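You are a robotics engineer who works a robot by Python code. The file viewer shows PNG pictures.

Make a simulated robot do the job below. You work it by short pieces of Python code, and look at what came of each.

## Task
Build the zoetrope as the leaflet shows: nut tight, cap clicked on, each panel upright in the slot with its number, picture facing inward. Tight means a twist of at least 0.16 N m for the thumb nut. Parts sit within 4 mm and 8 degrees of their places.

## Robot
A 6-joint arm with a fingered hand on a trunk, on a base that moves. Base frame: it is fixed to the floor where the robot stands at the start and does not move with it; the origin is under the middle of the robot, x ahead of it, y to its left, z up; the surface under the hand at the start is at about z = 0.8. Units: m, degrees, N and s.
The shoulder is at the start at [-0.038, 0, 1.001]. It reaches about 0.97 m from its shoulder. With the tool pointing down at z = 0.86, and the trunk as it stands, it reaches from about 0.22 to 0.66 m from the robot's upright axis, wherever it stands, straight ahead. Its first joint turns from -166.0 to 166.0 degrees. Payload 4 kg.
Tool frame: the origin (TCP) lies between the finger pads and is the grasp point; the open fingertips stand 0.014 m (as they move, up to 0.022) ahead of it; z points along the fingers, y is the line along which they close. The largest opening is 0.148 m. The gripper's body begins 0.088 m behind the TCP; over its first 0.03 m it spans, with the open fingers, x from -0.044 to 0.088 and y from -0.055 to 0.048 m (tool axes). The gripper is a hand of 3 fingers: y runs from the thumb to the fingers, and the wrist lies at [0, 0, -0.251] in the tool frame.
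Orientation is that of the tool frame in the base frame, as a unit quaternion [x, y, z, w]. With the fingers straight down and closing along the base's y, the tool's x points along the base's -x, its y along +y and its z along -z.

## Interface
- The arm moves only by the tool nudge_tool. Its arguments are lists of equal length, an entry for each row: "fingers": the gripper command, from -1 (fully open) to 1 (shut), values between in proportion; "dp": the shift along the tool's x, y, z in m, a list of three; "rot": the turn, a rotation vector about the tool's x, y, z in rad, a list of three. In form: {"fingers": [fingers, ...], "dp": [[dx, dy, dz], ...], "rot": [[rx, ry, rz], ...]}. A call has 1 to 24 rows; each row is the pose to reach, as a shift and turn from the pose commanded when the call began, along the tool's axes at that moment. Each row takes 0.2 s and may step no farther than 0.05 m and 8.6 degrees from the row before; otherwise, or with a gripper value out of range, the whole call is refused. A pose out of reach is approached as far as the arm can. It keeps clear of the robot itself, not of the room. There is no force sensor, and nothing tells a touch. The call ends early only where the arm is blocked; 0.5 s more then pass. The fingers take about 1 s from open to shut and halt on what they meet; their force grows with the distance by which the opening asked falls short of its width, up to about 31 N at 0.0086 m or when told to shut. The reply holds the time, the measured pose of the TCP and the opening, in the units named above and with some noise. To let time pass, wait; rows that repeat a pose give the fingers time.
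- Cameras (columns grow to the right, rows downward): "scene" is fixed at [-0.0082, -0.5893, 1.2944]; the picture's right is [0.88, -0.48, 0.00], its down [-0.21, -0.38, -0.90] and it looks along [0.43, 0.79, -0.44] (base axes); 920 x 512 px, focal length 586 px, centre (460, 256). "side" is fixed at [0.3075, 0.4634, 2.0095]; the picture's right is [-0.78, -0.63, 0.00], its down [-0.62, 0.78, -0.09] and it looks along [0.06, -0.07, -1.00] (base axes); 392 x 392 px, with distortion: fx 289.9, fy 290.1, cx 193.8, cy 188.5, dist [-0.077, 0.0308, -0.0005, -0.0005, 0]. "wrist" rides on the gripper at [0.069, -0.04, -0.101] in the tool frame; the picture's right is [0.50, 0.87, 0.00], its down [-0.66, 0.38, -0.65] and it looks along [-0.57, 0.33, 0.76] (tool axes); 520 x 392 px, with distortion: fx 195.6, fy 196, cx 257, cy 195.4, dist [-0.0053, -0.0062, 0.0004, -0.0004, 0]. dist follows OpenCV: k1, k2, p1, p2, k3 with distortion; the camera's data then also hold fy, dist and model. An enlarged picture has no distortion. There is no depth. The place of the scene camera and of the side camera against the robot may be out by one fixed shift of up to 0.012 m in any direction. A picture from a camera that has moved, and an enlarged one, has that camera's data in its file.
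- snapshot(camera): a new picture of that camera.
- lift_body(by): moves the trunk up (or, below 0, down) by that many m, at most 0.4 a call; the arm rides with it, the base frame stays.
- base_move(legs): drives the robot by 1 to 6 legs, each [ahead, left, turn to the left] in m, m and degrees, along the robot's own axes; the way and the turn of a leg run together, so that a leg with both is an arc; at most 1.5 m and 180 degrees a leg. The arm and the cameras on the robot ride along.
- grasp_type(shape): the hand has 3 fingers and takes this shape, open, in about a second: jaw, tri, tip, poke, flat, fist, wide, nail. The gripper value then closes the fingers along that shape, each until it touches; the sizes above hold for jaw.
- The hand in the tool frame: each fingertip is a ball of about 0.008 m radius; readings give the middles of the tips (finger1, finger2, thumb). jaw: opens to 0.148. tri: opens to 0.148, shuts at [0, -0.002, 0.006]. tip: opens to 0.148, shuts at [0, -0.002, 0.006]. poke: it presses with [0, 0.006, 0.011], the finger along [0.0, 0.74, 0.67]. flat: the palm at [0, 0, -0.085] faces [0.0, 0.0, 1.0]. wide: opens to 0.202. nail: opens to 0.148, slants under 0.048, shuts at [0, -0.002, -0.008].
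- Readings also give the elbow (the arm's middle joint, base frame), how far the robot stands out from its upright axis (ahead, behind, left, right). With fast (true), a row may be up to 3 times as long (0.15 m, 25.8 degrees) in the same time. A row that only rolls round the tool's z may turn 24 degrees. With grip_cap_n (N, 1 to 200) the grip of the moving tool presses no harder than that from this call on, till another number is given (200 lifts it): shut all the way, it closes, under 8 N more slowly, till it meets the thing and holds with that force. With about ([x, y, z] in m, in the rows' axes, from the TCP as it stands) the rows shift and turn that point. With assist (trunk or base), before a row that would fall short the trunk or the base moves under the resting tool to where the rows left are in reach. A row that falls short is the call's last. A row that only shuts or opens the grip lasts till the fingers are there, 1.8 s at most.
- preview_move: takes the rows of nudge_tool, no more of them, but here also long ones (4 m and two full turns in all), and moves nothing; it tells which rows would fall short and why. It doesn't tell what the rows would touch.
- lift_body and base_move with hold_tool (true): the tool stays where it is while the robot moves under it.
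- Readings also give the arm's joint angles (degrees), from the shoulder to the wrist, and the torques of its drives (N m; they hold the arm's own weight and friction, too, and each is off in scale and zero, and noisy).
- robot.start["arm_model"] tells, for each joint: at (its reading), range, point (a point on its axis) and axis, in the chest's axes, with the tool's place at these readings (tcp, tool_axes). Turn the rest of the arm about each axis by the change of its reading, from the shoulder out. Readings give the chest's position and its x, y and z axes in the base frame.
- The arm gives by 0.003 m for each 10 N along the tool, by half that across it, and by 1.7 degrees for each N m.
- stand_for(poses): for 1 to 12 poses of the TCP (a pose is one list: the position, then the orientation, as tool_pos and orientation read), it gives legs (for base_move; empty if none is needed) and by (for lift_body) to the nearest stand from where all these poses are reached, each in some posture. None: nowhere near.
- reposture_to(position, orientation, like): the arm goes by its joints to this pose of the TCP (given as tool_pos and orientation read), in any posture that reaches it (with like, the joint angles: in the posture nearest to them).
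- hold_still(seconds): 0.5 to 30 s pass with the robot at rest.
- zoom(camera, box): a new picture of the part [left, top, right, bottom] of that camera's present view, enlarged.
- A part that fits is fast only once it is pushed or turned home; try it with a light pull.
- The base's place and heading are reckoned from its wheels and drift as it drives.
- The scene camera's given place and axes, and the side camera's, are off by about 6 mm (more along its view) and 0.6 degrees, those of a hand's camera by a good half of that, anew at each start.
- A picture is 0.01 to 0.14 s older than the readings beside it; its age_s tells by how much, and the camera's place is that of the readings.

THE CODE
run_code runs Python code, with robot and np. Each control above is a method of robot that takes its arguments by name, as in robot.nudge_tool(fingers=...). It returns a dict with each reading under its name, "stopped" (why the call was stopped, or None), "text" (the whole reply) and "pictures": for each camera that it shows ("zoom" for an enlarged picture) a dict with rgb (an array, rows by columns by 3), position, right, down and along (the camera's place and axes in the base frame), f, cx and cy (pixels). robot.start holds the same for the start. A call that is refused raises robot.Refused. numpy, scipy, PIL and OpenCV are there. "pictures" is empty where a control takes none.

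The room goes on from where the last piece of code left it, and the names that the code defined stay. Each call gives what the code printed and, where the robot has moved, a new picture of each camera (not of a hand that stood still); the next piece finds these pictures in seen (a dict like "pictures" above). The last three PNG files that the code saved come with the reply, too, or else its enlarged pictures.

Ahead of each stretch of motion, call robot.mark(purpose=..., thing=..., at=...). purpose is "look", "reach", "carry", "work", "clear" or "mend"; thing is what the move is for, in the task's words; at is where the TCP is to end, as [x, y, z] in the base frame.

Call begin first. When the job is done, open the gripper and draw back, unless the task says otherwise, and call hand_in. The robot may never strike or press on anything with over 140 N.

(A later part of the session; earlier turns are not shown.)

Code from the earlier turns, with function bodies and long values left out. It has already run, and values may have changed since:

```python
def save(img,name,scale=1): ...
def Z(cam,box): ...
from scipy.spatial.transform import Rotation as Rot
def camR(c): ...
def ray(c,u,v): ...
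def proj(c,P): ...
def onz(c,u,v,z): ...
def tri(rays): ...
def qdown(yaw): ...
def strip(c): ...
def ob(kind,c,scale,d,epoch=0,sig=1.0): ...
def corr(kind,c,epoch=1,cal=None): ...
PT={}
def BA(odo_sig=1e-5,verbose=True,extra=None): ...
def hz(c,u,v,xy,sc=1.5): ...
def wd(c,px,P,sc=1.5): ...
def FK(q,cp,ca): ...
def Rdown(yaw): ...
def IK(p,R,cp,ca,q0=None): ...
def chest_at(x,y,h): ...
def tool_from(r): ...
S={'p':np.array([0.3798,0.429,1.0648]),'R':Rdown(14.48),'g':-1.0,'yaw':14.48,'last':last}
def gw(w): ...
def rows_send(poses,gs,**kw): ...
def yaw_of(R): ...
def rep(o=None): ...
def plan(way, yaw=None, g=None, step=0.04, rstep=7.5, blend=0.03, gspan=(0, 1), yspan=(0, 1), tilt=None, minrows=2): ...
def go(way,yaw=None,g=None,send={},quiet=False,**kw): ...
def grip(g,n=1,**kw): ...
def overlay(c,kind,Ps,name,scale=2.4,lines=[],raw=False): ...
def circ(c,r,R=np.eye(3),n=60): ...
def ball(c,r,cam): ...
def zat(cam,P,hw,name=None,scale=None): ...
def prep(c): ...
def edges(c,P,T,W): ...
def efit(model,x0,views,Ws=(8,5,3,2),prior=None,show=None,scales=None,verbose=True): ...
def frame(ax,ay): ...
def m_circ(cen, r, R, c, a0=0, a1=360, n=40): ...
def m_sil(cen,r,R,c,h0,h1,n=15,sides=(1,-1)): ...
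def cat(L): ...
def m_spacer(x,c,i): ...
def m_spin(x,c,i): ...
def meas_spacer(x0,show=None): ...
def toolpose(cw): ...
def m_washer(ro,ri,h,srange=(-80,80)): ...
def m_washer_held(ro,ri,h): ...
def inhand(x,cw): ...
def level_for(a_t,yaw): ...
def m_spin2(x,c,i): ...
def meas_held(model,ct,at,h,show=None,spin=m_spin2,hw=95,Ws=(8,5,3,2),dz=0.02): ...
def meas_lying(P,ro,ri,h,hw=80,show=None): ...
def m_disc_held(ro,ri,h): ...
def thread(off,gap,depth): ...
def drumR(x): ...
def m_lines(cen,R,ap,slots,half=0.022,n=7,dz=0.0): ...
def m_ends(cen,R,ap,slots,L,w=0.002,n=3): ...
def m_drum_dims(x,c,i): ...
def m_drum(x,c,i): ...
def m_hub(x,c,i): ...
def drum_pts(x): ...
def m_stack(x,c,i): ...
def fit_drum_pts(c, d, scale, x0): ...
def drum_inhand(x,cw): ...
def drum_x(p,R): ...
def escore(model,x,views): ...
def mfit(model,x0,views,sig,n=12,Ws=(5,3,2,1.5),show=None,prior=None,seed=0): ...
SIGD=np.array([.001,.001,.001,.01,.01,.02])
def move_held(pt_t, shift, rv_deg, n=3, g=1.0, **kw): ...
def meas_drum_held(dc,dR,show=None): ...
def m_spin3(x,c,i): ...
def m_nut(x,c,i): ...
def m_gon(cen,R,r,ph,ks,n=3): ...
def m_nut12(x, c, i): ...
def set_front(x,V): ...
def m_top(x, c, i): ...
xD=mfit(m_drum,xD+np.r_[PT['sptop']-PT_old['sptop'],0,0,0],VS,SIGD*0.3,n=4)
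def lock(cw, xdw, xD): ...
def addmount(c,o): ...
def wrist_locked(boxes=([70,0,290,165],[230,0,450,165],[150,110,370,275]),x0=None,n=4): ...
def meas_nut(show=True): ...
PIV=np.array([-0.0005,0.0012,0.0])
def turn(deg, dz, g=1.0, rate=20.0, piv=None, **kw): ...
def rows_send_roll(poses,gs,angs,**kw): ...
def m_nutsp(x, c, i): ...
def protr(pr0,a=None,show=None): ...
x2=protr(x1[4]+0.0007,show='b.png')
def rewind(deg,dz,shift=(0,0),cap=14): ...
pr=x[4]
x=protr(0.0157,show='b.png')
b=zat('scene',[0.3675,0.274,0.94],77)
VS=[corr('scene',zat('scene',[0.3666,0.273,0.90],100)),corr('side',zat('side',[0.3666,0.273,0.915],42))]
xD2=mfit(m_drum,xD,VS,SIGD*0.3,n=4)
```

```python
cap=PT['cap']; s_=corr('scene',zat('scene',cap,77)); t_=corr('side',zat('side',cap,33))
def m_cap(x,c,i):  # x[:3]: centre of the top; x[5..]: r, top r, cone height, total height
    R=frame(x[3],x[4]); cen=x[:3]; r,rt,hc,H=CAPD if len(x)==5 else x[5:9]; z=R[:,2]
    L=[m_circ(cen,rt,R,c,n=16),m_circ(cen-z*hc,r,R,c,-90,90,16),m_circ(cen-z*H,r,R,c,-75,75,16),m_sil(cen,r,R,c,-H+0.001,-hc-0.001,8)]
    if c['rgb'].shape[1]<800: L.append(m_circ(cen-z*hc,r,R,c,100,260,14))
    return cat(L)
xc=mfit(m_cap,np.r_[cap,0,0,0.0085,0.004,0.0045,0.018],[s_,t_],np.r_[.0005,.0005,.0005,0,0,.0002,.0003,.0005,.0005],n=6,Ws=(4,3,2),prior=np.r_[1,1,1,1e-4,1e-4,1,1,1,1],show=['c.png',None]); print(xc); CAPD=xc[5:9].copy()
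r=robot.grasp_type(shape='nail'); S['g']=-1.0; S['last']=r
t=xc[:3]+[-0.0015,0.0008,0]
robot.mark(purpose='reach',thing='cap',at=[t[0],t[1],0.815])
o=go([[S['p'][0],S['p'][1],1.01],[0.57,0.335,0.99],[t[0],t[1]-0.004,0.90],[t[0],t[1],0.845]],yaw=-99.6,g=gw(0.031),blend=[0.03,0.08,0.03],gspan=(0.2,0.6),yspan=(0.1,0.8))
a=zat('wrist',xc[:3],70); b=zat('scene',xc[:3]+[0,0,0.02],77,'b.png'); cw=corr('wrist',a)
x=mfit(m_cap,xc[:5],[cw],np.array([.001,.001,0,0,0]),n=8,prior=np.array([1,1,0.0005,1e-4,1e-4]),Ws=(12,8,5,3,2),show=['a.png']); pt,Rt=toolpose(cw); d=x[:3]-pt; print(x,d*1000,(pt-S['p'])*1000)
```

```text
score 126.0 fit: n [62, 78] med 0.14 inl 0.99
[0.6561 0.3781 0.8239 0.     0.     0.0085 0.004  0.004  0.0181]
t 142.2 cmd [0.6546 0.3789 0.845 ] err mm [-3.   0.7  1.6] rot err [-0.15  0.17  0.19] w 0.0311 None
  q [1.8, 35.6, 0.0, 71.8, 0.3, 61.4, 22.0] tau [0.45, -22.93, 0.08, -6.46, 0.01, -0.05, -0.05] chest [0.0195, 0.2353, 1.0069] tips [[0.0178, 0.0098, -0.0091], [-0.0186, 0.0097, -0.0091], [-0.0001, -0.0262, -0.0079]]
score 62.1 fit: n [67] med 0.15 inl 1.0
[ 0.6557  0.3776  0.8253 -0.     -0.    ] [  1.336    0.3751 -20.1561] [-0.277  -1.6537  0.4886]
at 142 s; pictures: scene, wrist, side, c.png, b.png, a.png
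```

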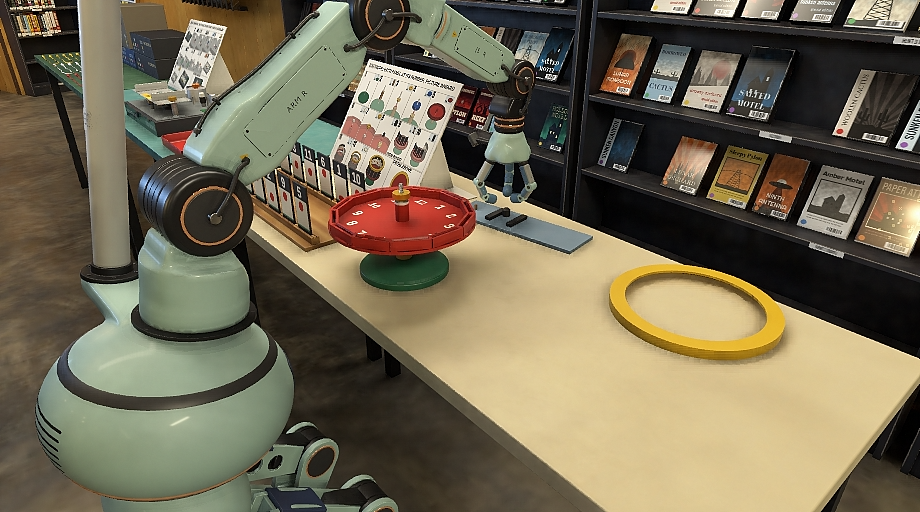

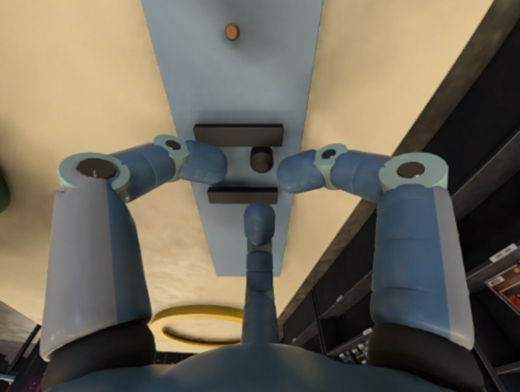

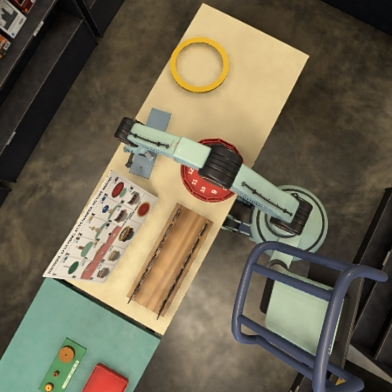

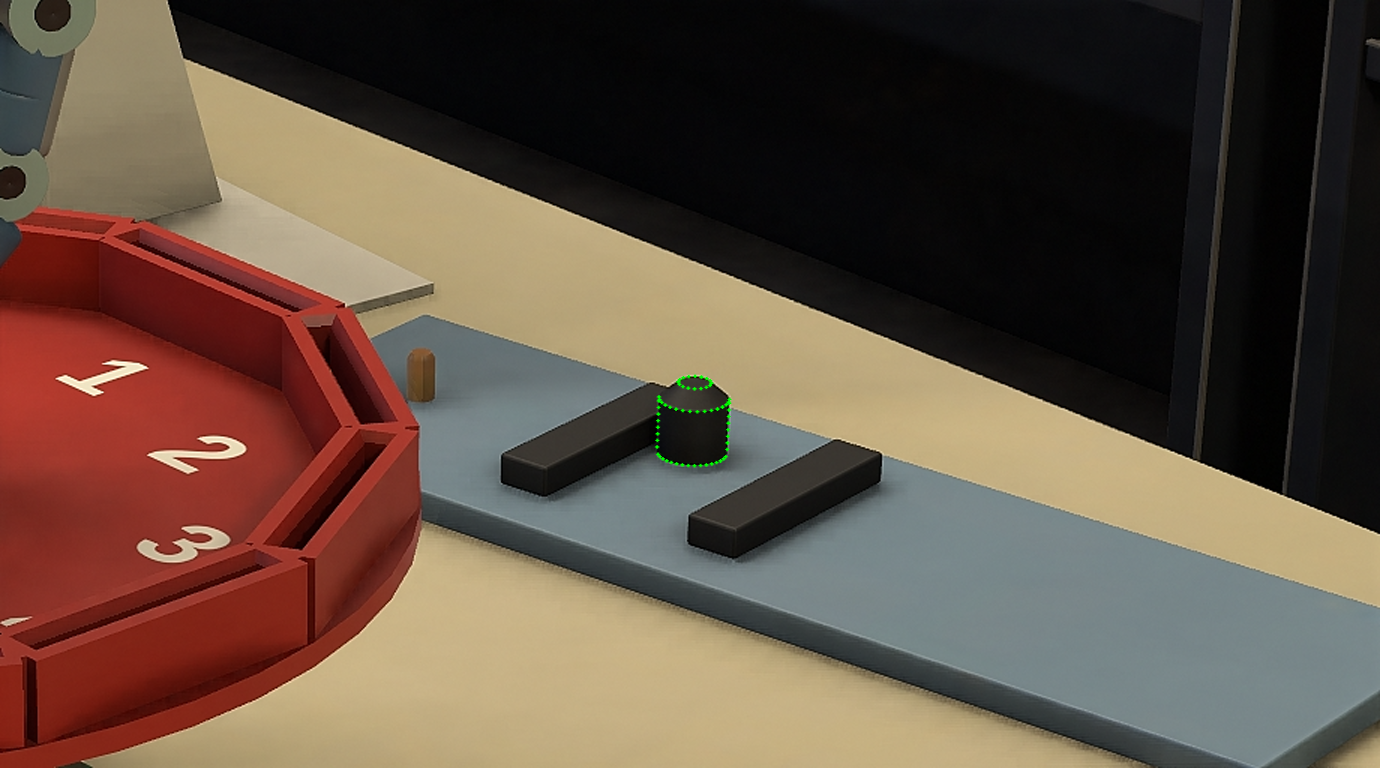

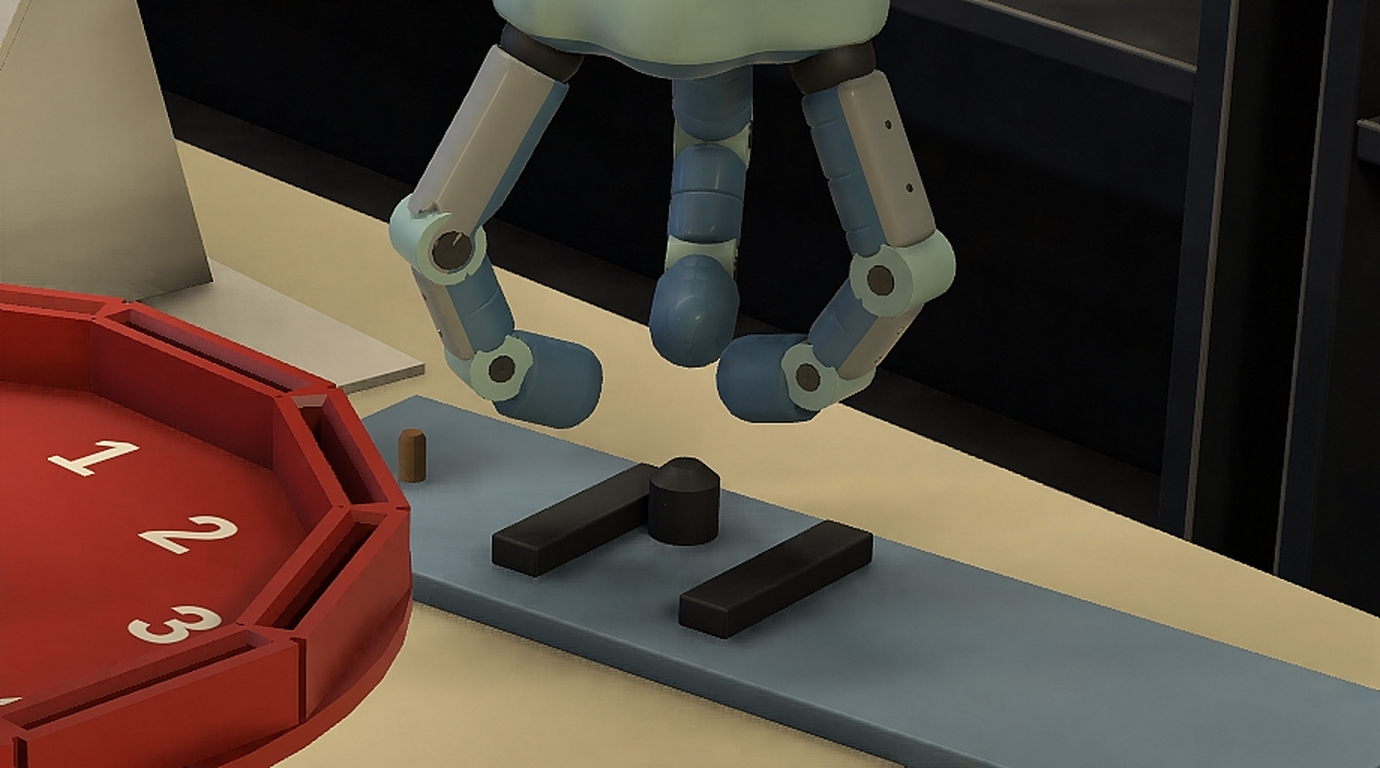

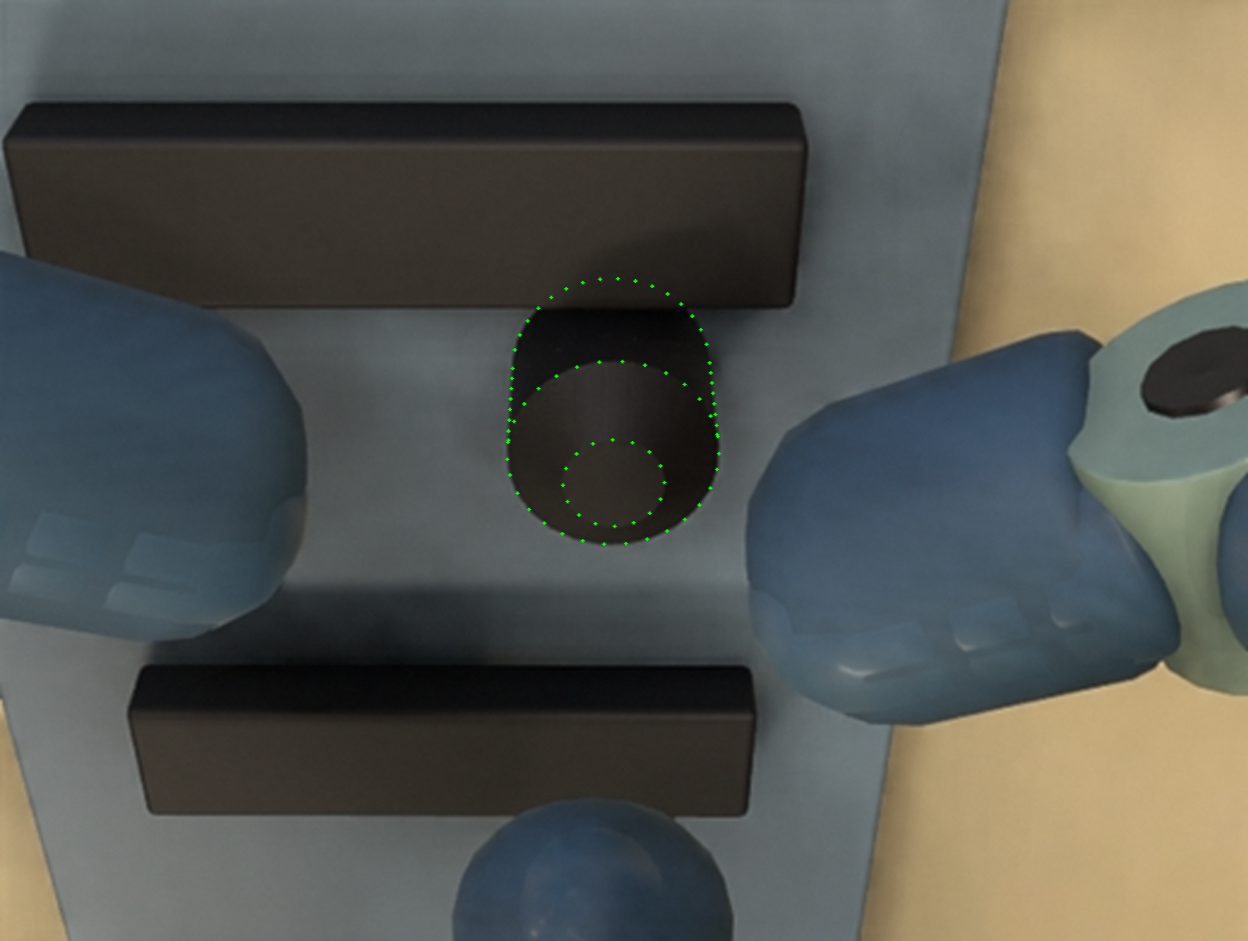

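```python
cw=corr('wrist',zat('wrist',np.array([0.656,0.378,0.815]),60,'a.png')); cs=corr('scene',zat('scene',np.array([0.656,0.378,0.82]),77,'b.png'))
print(toolpose(cw))
```

```text
(array([0.6543, 0.3773, 0.8455]), array([[ 0.1638,  0.9865, -0.0004],
       [ 0.9865, -0.1638, -0.0027],
       [-0.0027,  0.    , -1.    ]]))
at 142 s; pictures: a.png, b.png
```

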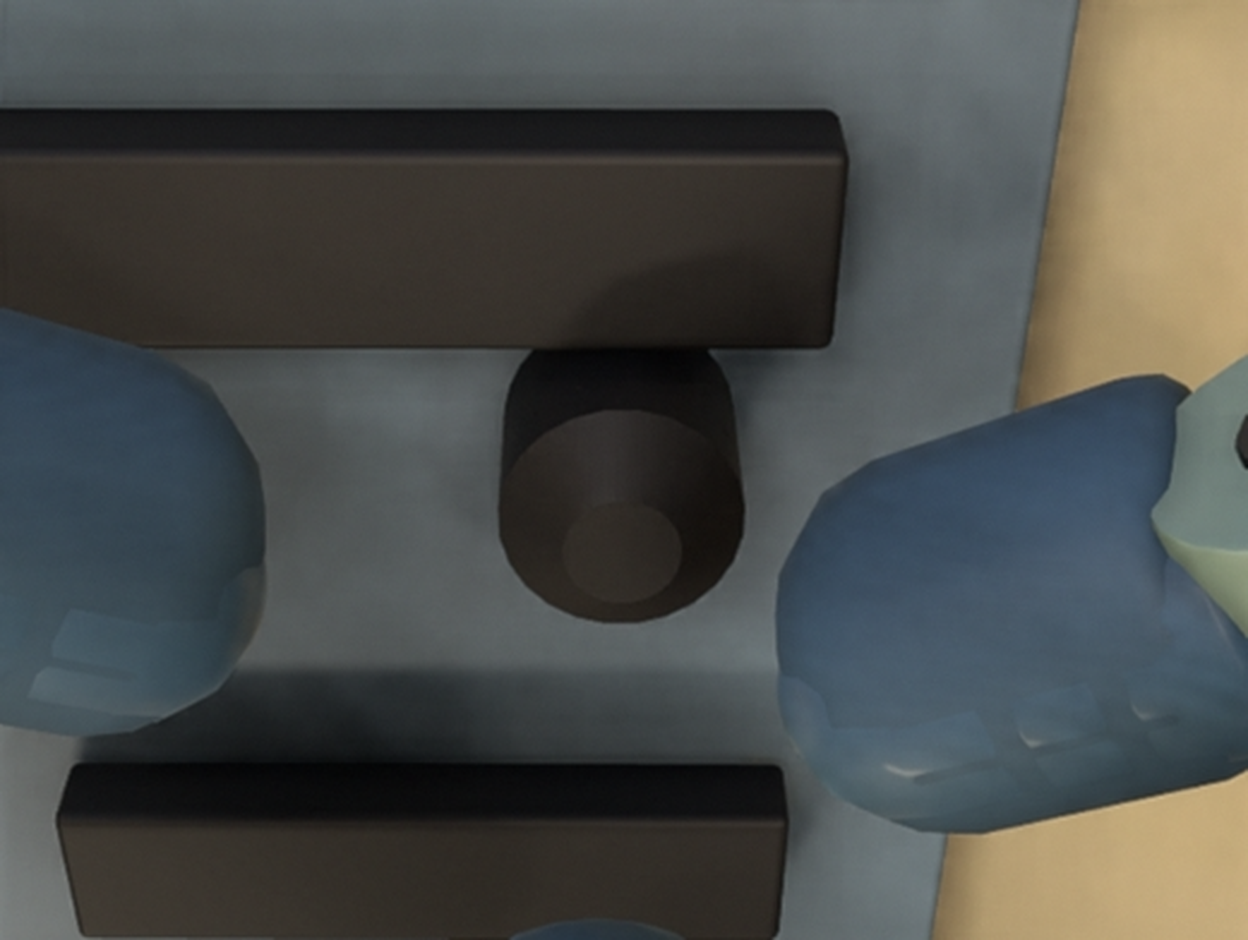

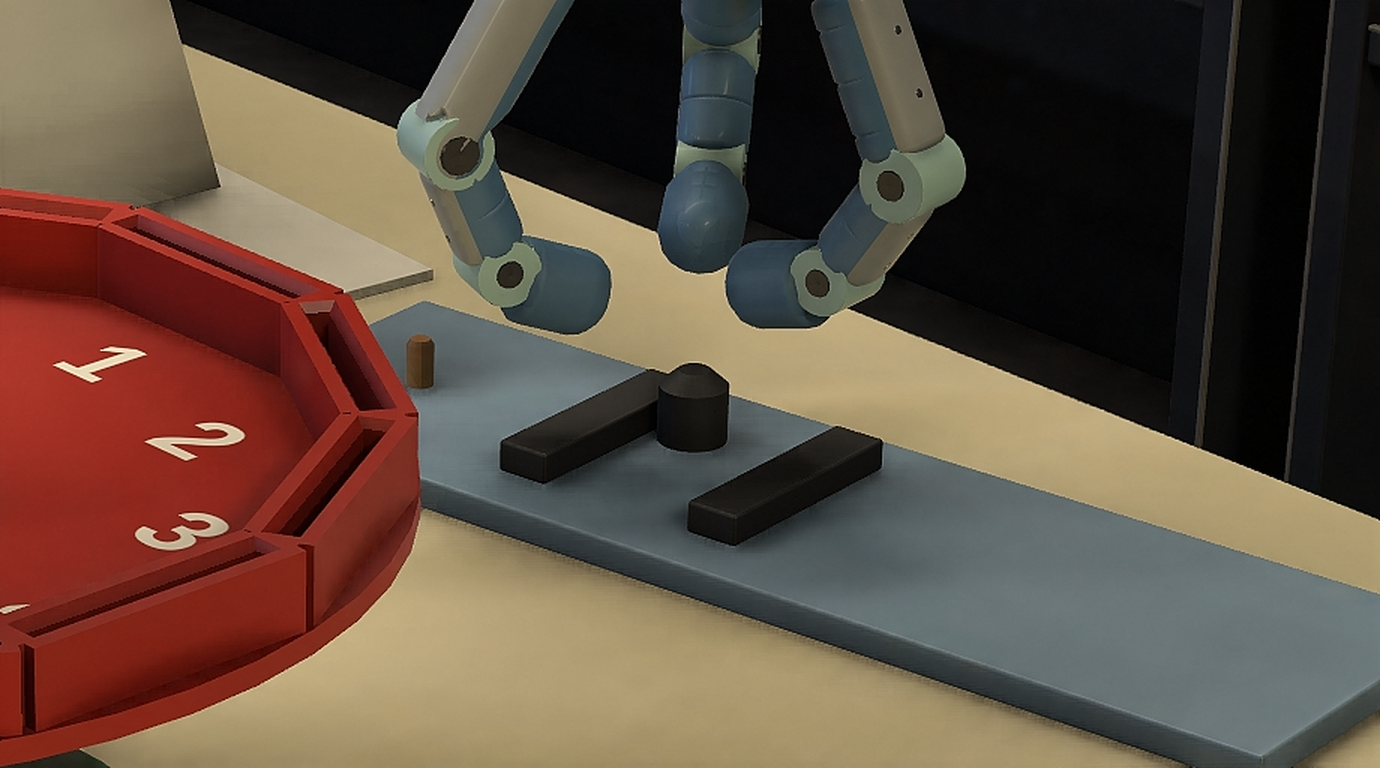

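```python
robot.mark(purpose='reach',thing='cap',at=[0.6557,0.3792,0.8138])
o=go([(0.6557,0.3792,0.8138)],step=0.012,g=gw(0.028))
cw=corr('wrist',zat('wrist',np.array([0.656,0.378,0.815]),70,'a.png')); cs=corr('scene',zat('scene',np.array([0.656,0.378,0.82]),77,'b.png'))
x=efit(m_cap,np.r_[0.6561,0.3781,0.8239,0,0],[cs,cw],Ws=(5,3,2)); print(x,inhand(x,cw),toolpose(cw)[0])
```

```text
t 143.3 cmd [0.6557 0.3792 0.8138] err mm [-1.4 -1.1  0.6] rot err [-0.07  0.09  0.11] w 0.029 None
  q [1.9, 37.9, 0.0, 72.7, 0.4, 58.1, 21.9] tau [0.16, -20.92, -0.1, -5.53, 0.07, -0.05, -0.07] chest [0.0193, 0.2352, 1.0069] tips [[0.0189, 0.0113, -0.0091], [-0.0196, 0.0115, -0.0083], [-0.0001, -0.0213, -0.0075]]
fit: n [56, 65] med 0.31 inl 0.8
[ 0.6569  0.378   0.8238  0.0001 -0.0012] (array([ 0.0013, -0.0002, -0.0101]), array([ 0.0007, -0.0018, -1.    ])) [0.6568 0.3767 0.8137]
at 143 s; pictures: scene, wrist, side, a.png, b.png
```

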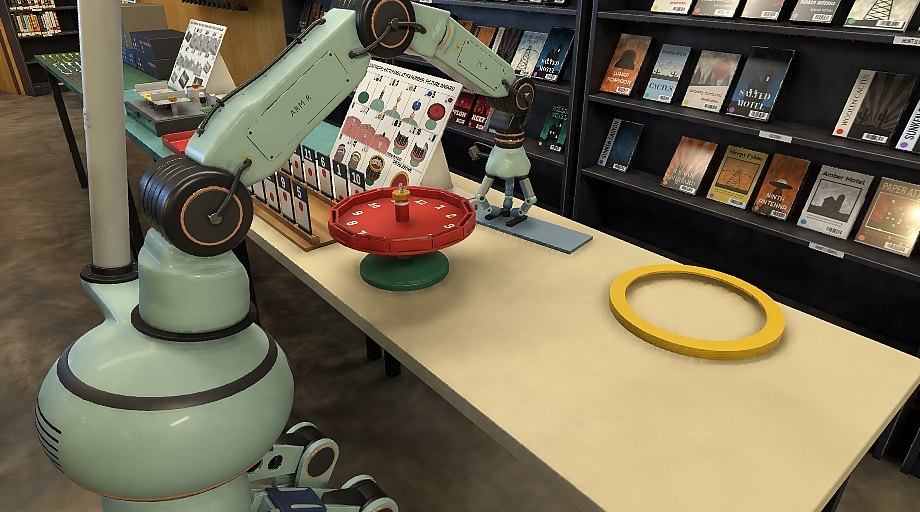

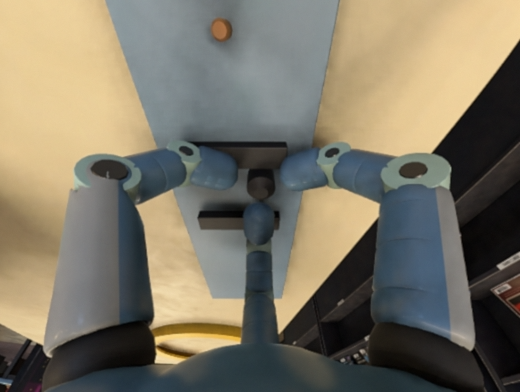

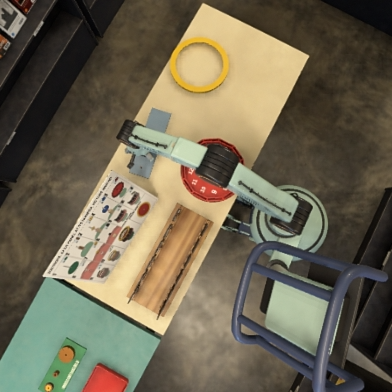

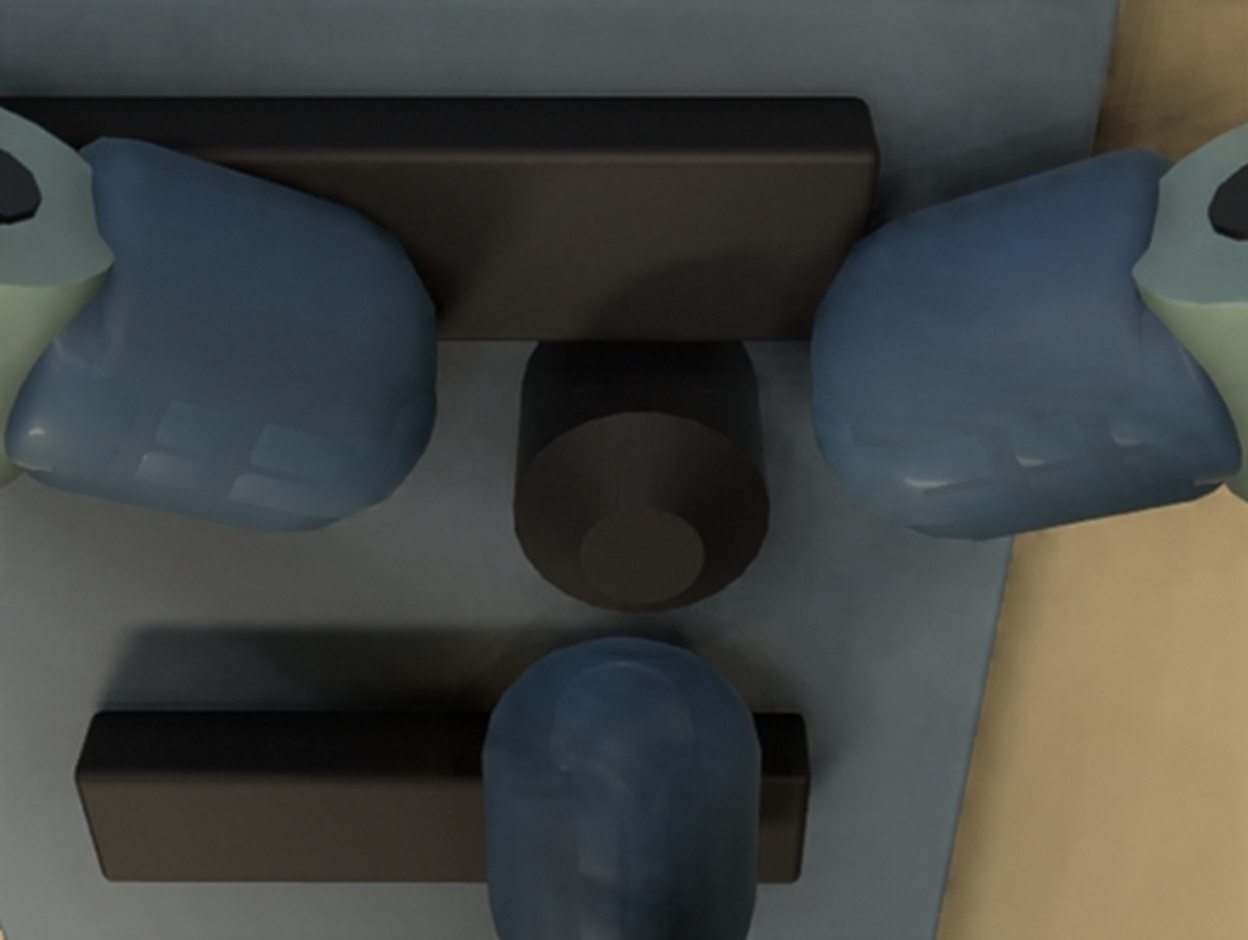

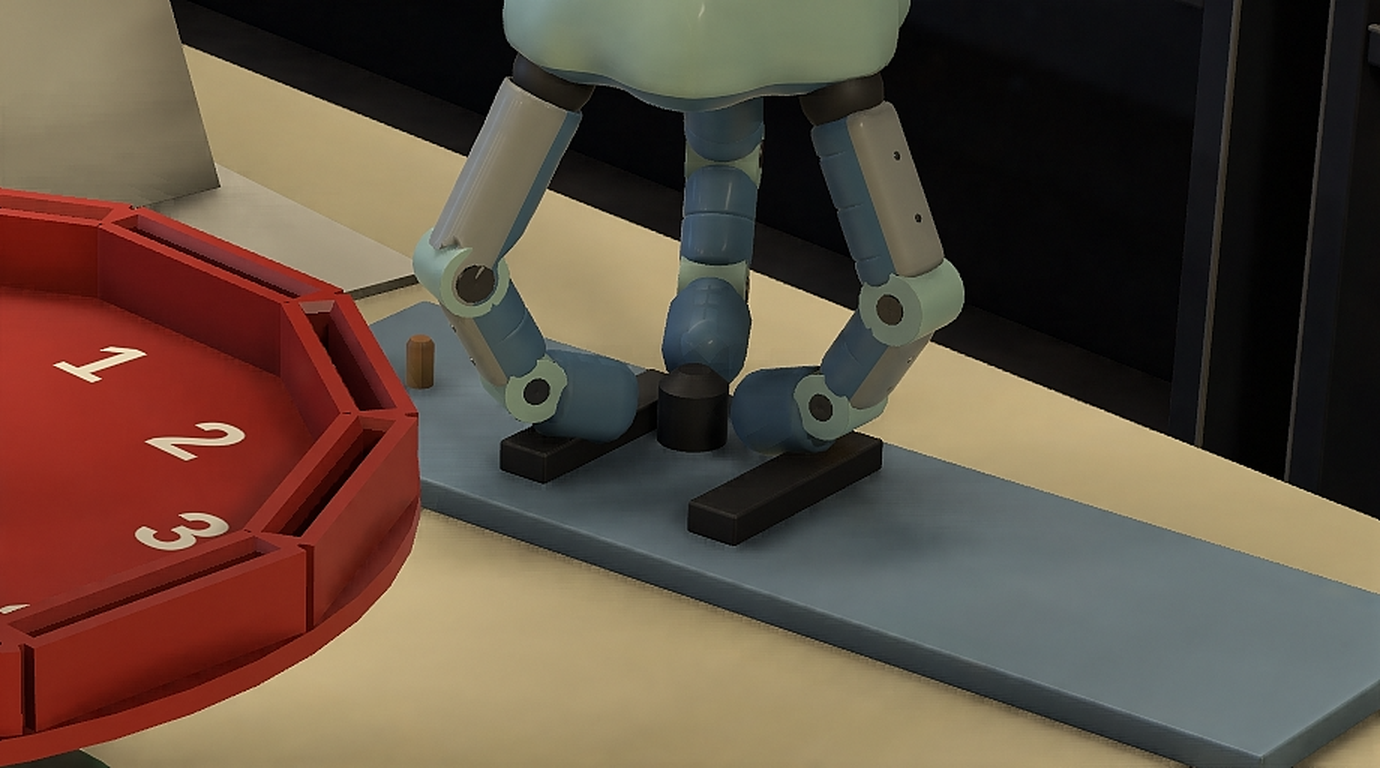

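```python
o=grip(1.0,grip_cap_n=8)
cw=corr('wrist',zat('wrist',np.array([0.656,0.378,0.815]),70,'a.png')); cs=corr('scene',zat('scene',np.array([0.656,0.378,0.82]),77,'b.png'))
x=efit(m_cap,np.r_[0.6561,0.3781,0.8239,0,0],[cs,cw],Ws=(5,3,2)); print(x,inhand(x,cw),toolpose(cw)[0])
```

```text
t 144.0 cmd [0.6557 0.3792 0.8138] err mm [-1.5 -1.   0.9] rot err [-0.07  0.09  0.11] w 0.0167 None
  q [1.9, 37.9, 0.0, 72.7, 0.4, 58.1, 21.9] tau [0.48, -21.06, -0.38, -5.88, -0.09, 0.06, -0.08] chest [0.0192, 0.2353, 1.0068] tips [[0.0137, 0.0078, -0.0077], [-0.0128, 0.008, -0.0084], [-0.001, -0.0161, -0.0084]]
fit: n [51, 34] med 0.31 inl 0.8
[0.6559 0.3779 0.824  0.0075 0.011 ] (array([ 0.001 , -0.0009, -0.01  ]), array([-0.0038,  0.0117, -0.9999])) [0.6566 0.3768 0.814 ]
at 144 s; pictures: scene, wrist, side, a.png, b.png
```

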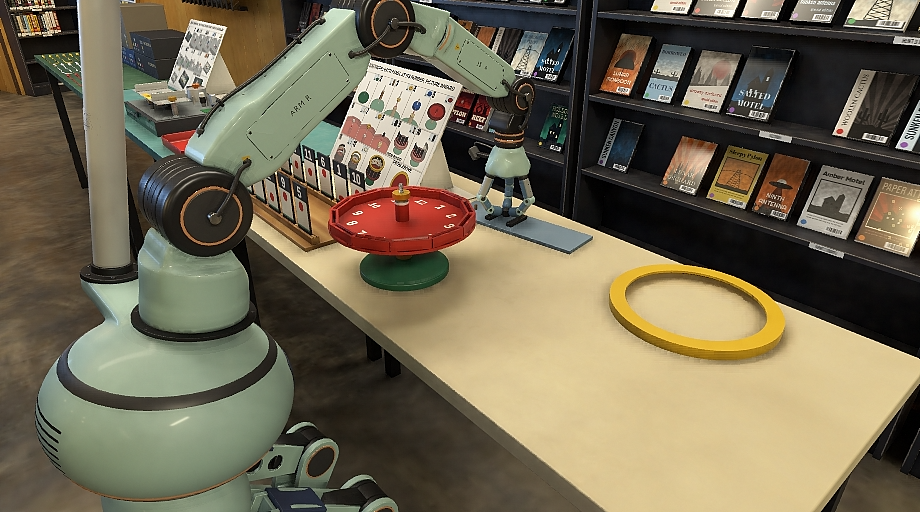

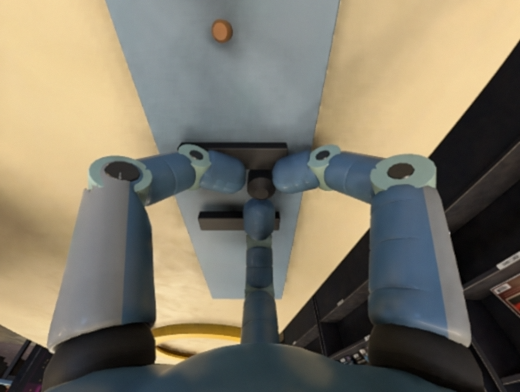

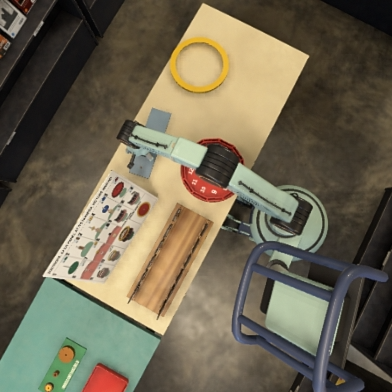

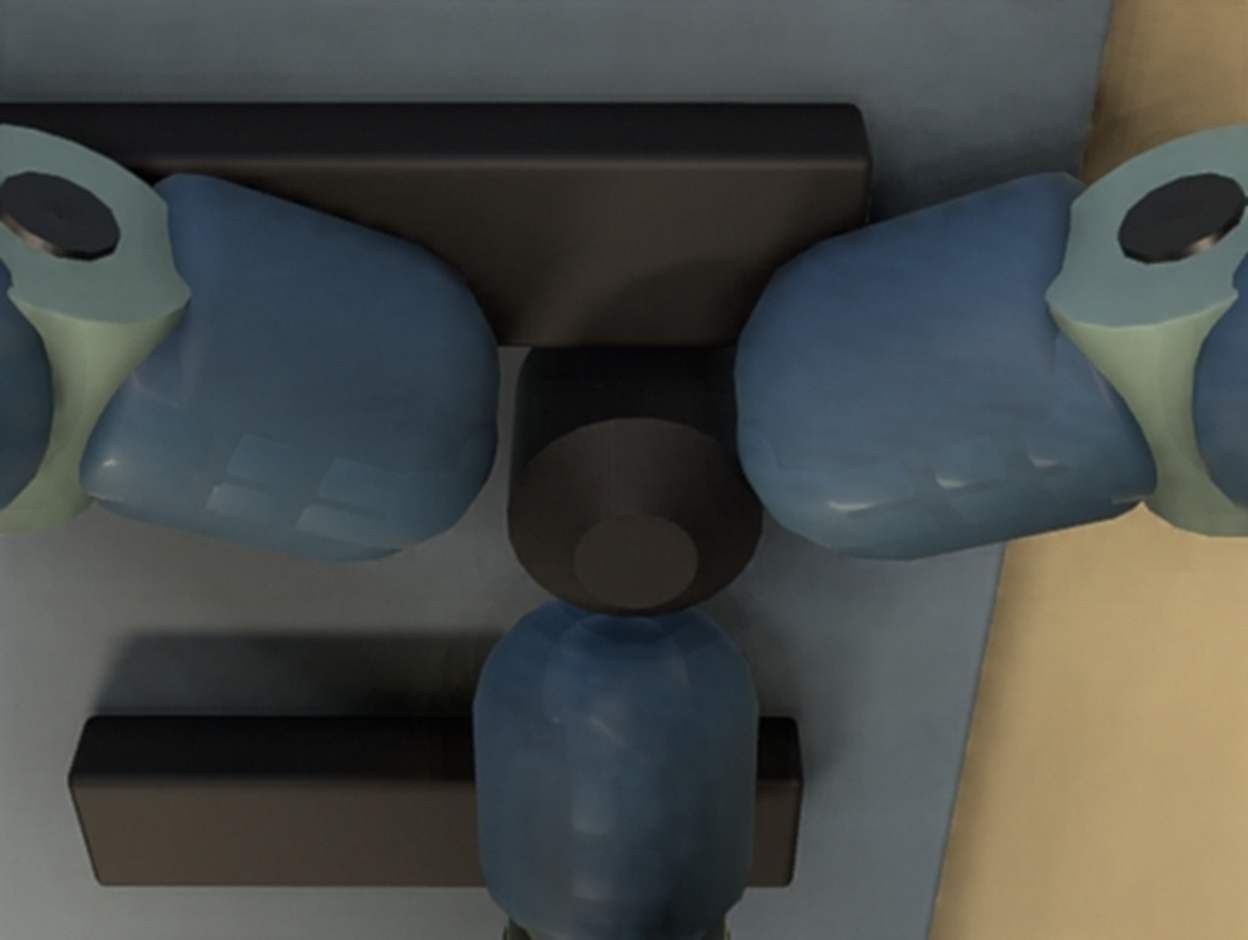

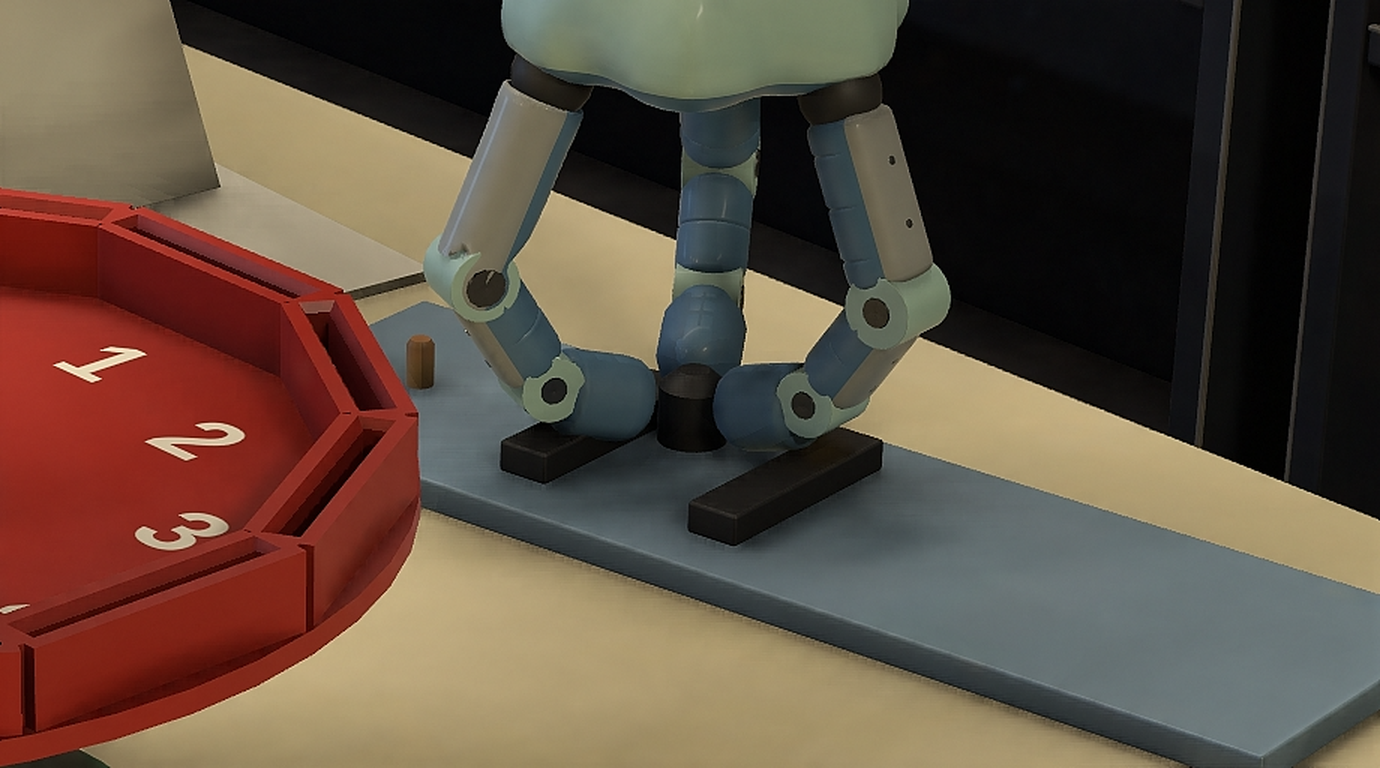

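```python
robot.mark(purpose='carry',thing='cap',at=[0.366,0.2746,0.975])
p=S['p'].copy()
poses=[(p+[0,0,z],S['R']) for z in (0.002,0.008,0.015)]
o=rows_send(poses,[1.0]*3); rep(o)
cw=corr('wrist',zat('wrist',S['p'],70,'a.png')); cs=corr('scene',zat('scene',S['p'],77,'b.png'))
x=efit(m_cap,np.r_[0.6561,0.3781,0.8239+0.0145,0,0],[cs,cw],Ws=(8,5,3,2)); print(x,inhand(x,cw),toolpose(cw)[0])
```

```text
t 145.0 cmd [0.6557 0.3792 0.8288] err mm [-2.2 -0.7 -0.5] rot err [-0.07  0.09  0.11] w 0.0133 None
  q [1.8, 37.0, 0.0, 72.2, 0.3, 59.6, 22.0] tau [0.07, -22.52, -0.03, -7.24, 0.01, 0.1, 0.02] chest [0.0194, 0.2353, 1.0068] tips [[0.0122, 0.0068, -0.0085], [-0.0125, 0.0057, -0.0083], [-0.0001, -0.014, -0.0092]]
fit: n [29, 38] med 0.53 inl 0.66
[ 0.6564  0.3772  0.8371 -0.0328 -0.0117] (array([ 0.0003, -0.001 , -0.0085]), array([ 0.0293, -0.0151, -0.9995])) [0.6573 0.3768 0.8287]
at 145 s; pictures: scene, wrist, side, a.png, b.png
```

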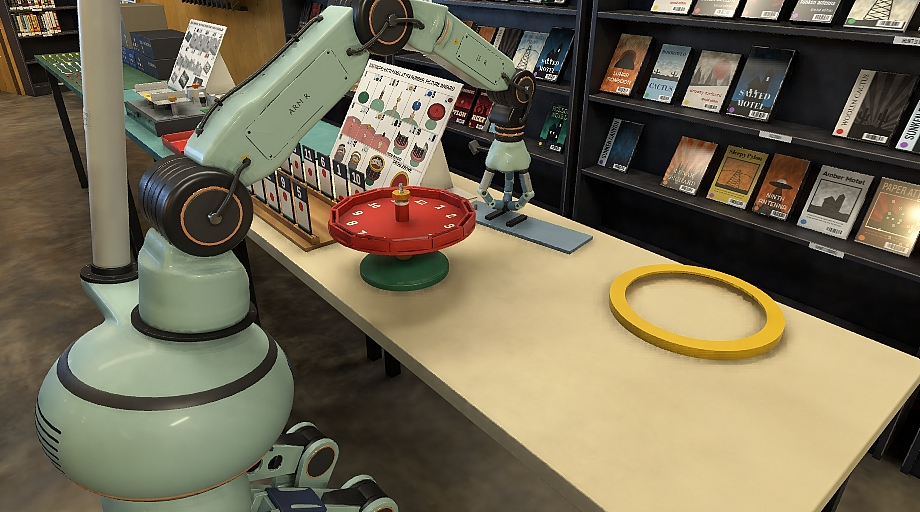

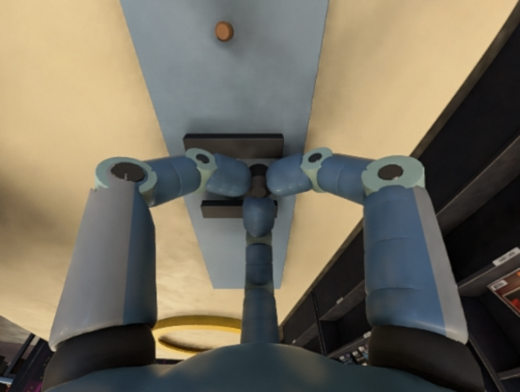

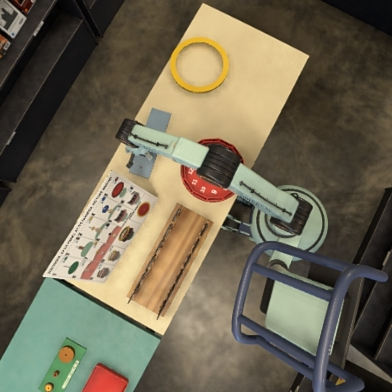

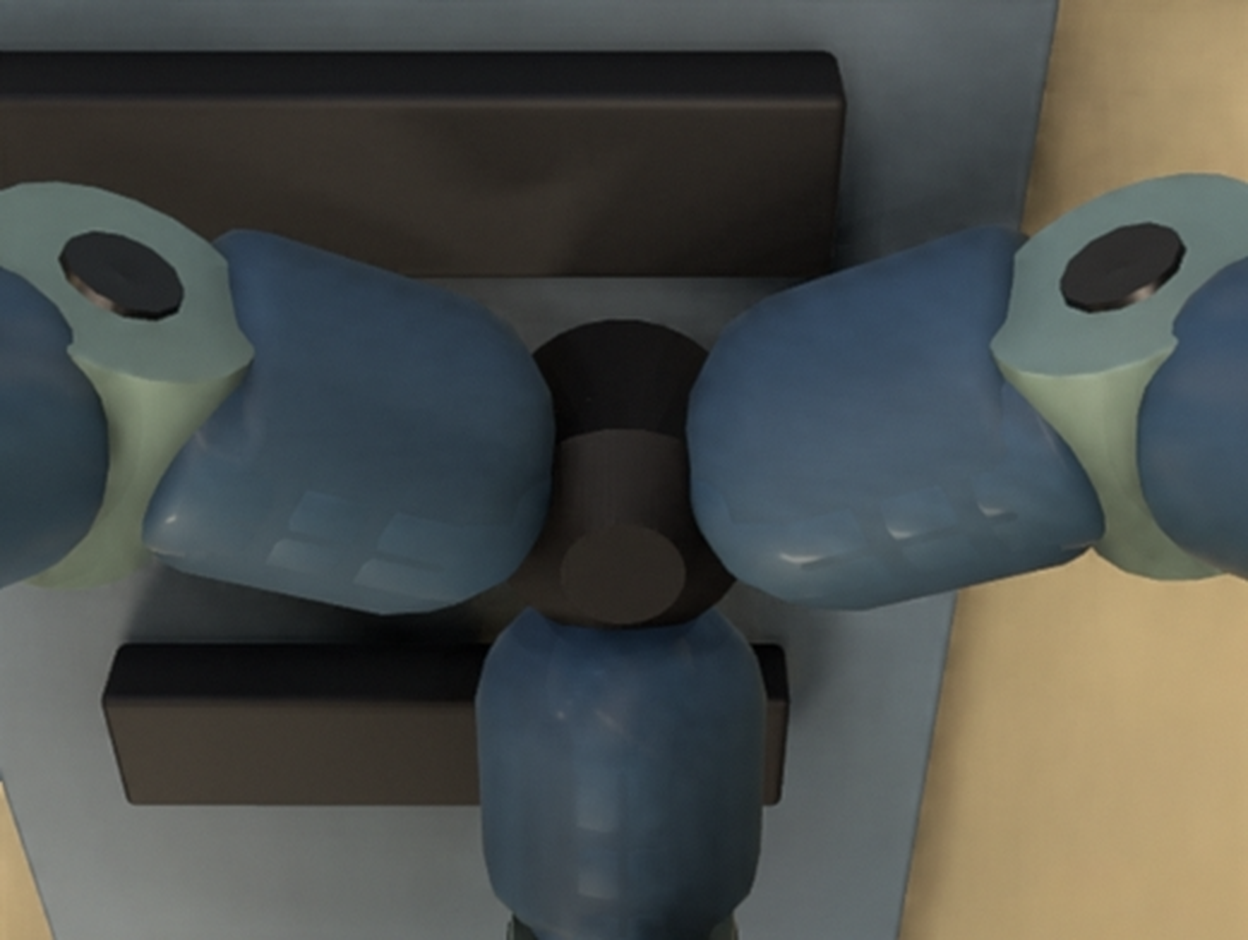

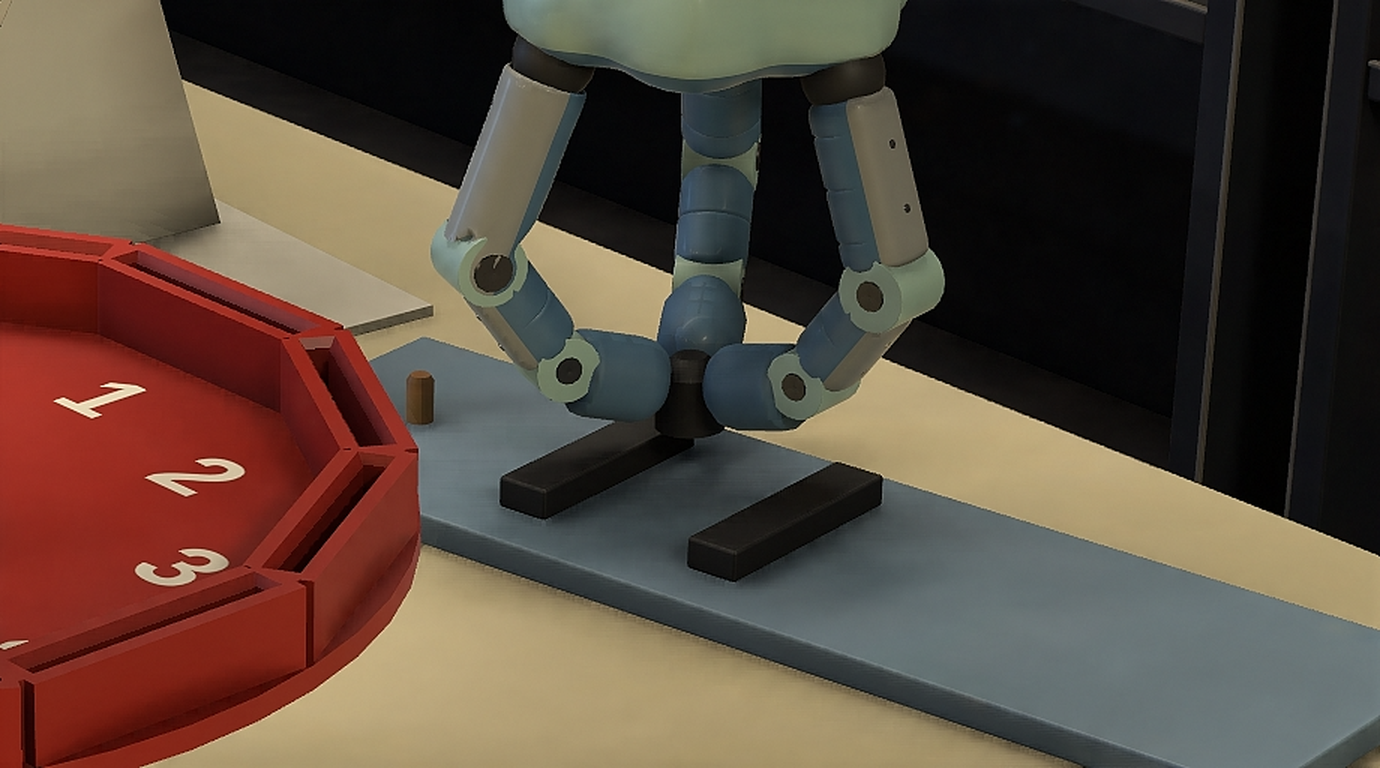

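```python
import time
a0=zat('wrist',S['p'],40); time.sleep(1.5); a1=zat('wrist',S['p'],40,'a.png')
import cv2
g0=cv2.cvtColor(a0['rgb'],cv2.COLOR_RGB2GRAY).astype(np.float32); g1=cv2.cvtColor(a1['rgb'],cv2.COLOR_RGB2GRAY).astype(np.float32)
print(g0.shape,np.abs(g0-g1).mean(), cv2.phaseCorrelate(g0,g1))
cw=corr('wrist',zat('wrist',S['p'],70)); cs=corr('scene',zat('scene',S['p'],77))
x=mfit(m_cap,np.r_[0.6564,0.3772,0.8371,0,0],[cs,cw],np.r_[[0.0005]*3,0.02,0.02],show='c'); print(x,inhand(x,cw),toolpose(cw)[0])
```

```text
(392, 520) 6.6021485 ((-0.010965369002917669, 0.0012531663628010392), 0.9856012450677377)
score 38.4 fit: n [22, 31] med 0.26 inl 0.83
Traceback (most recent call last):
  File "code76", line 7, in <module>
    x=mfit(m_cap,np.r_[0.6564,0.3772,0.8371,0,0],[cs,cw],np.r_[[0.0005]*3,0.02,0.02],show='c'); print(x,inhand(x,cw),toolpose(cw)[0])
  File "code47", line 15, in mfit
    return efit(model,best[1],views,Ws=(1.5,),show=show,prior=prior)
  File "code22", line 36, in efit
    save(im,nm)
    ~~~~^^^^^^^
  File "code2", line 7, in save
    im.save(name)
    ~~~~~~~^^^^^^
ValueError: unknown file extension:
at 145 s; pictures: a.png
```

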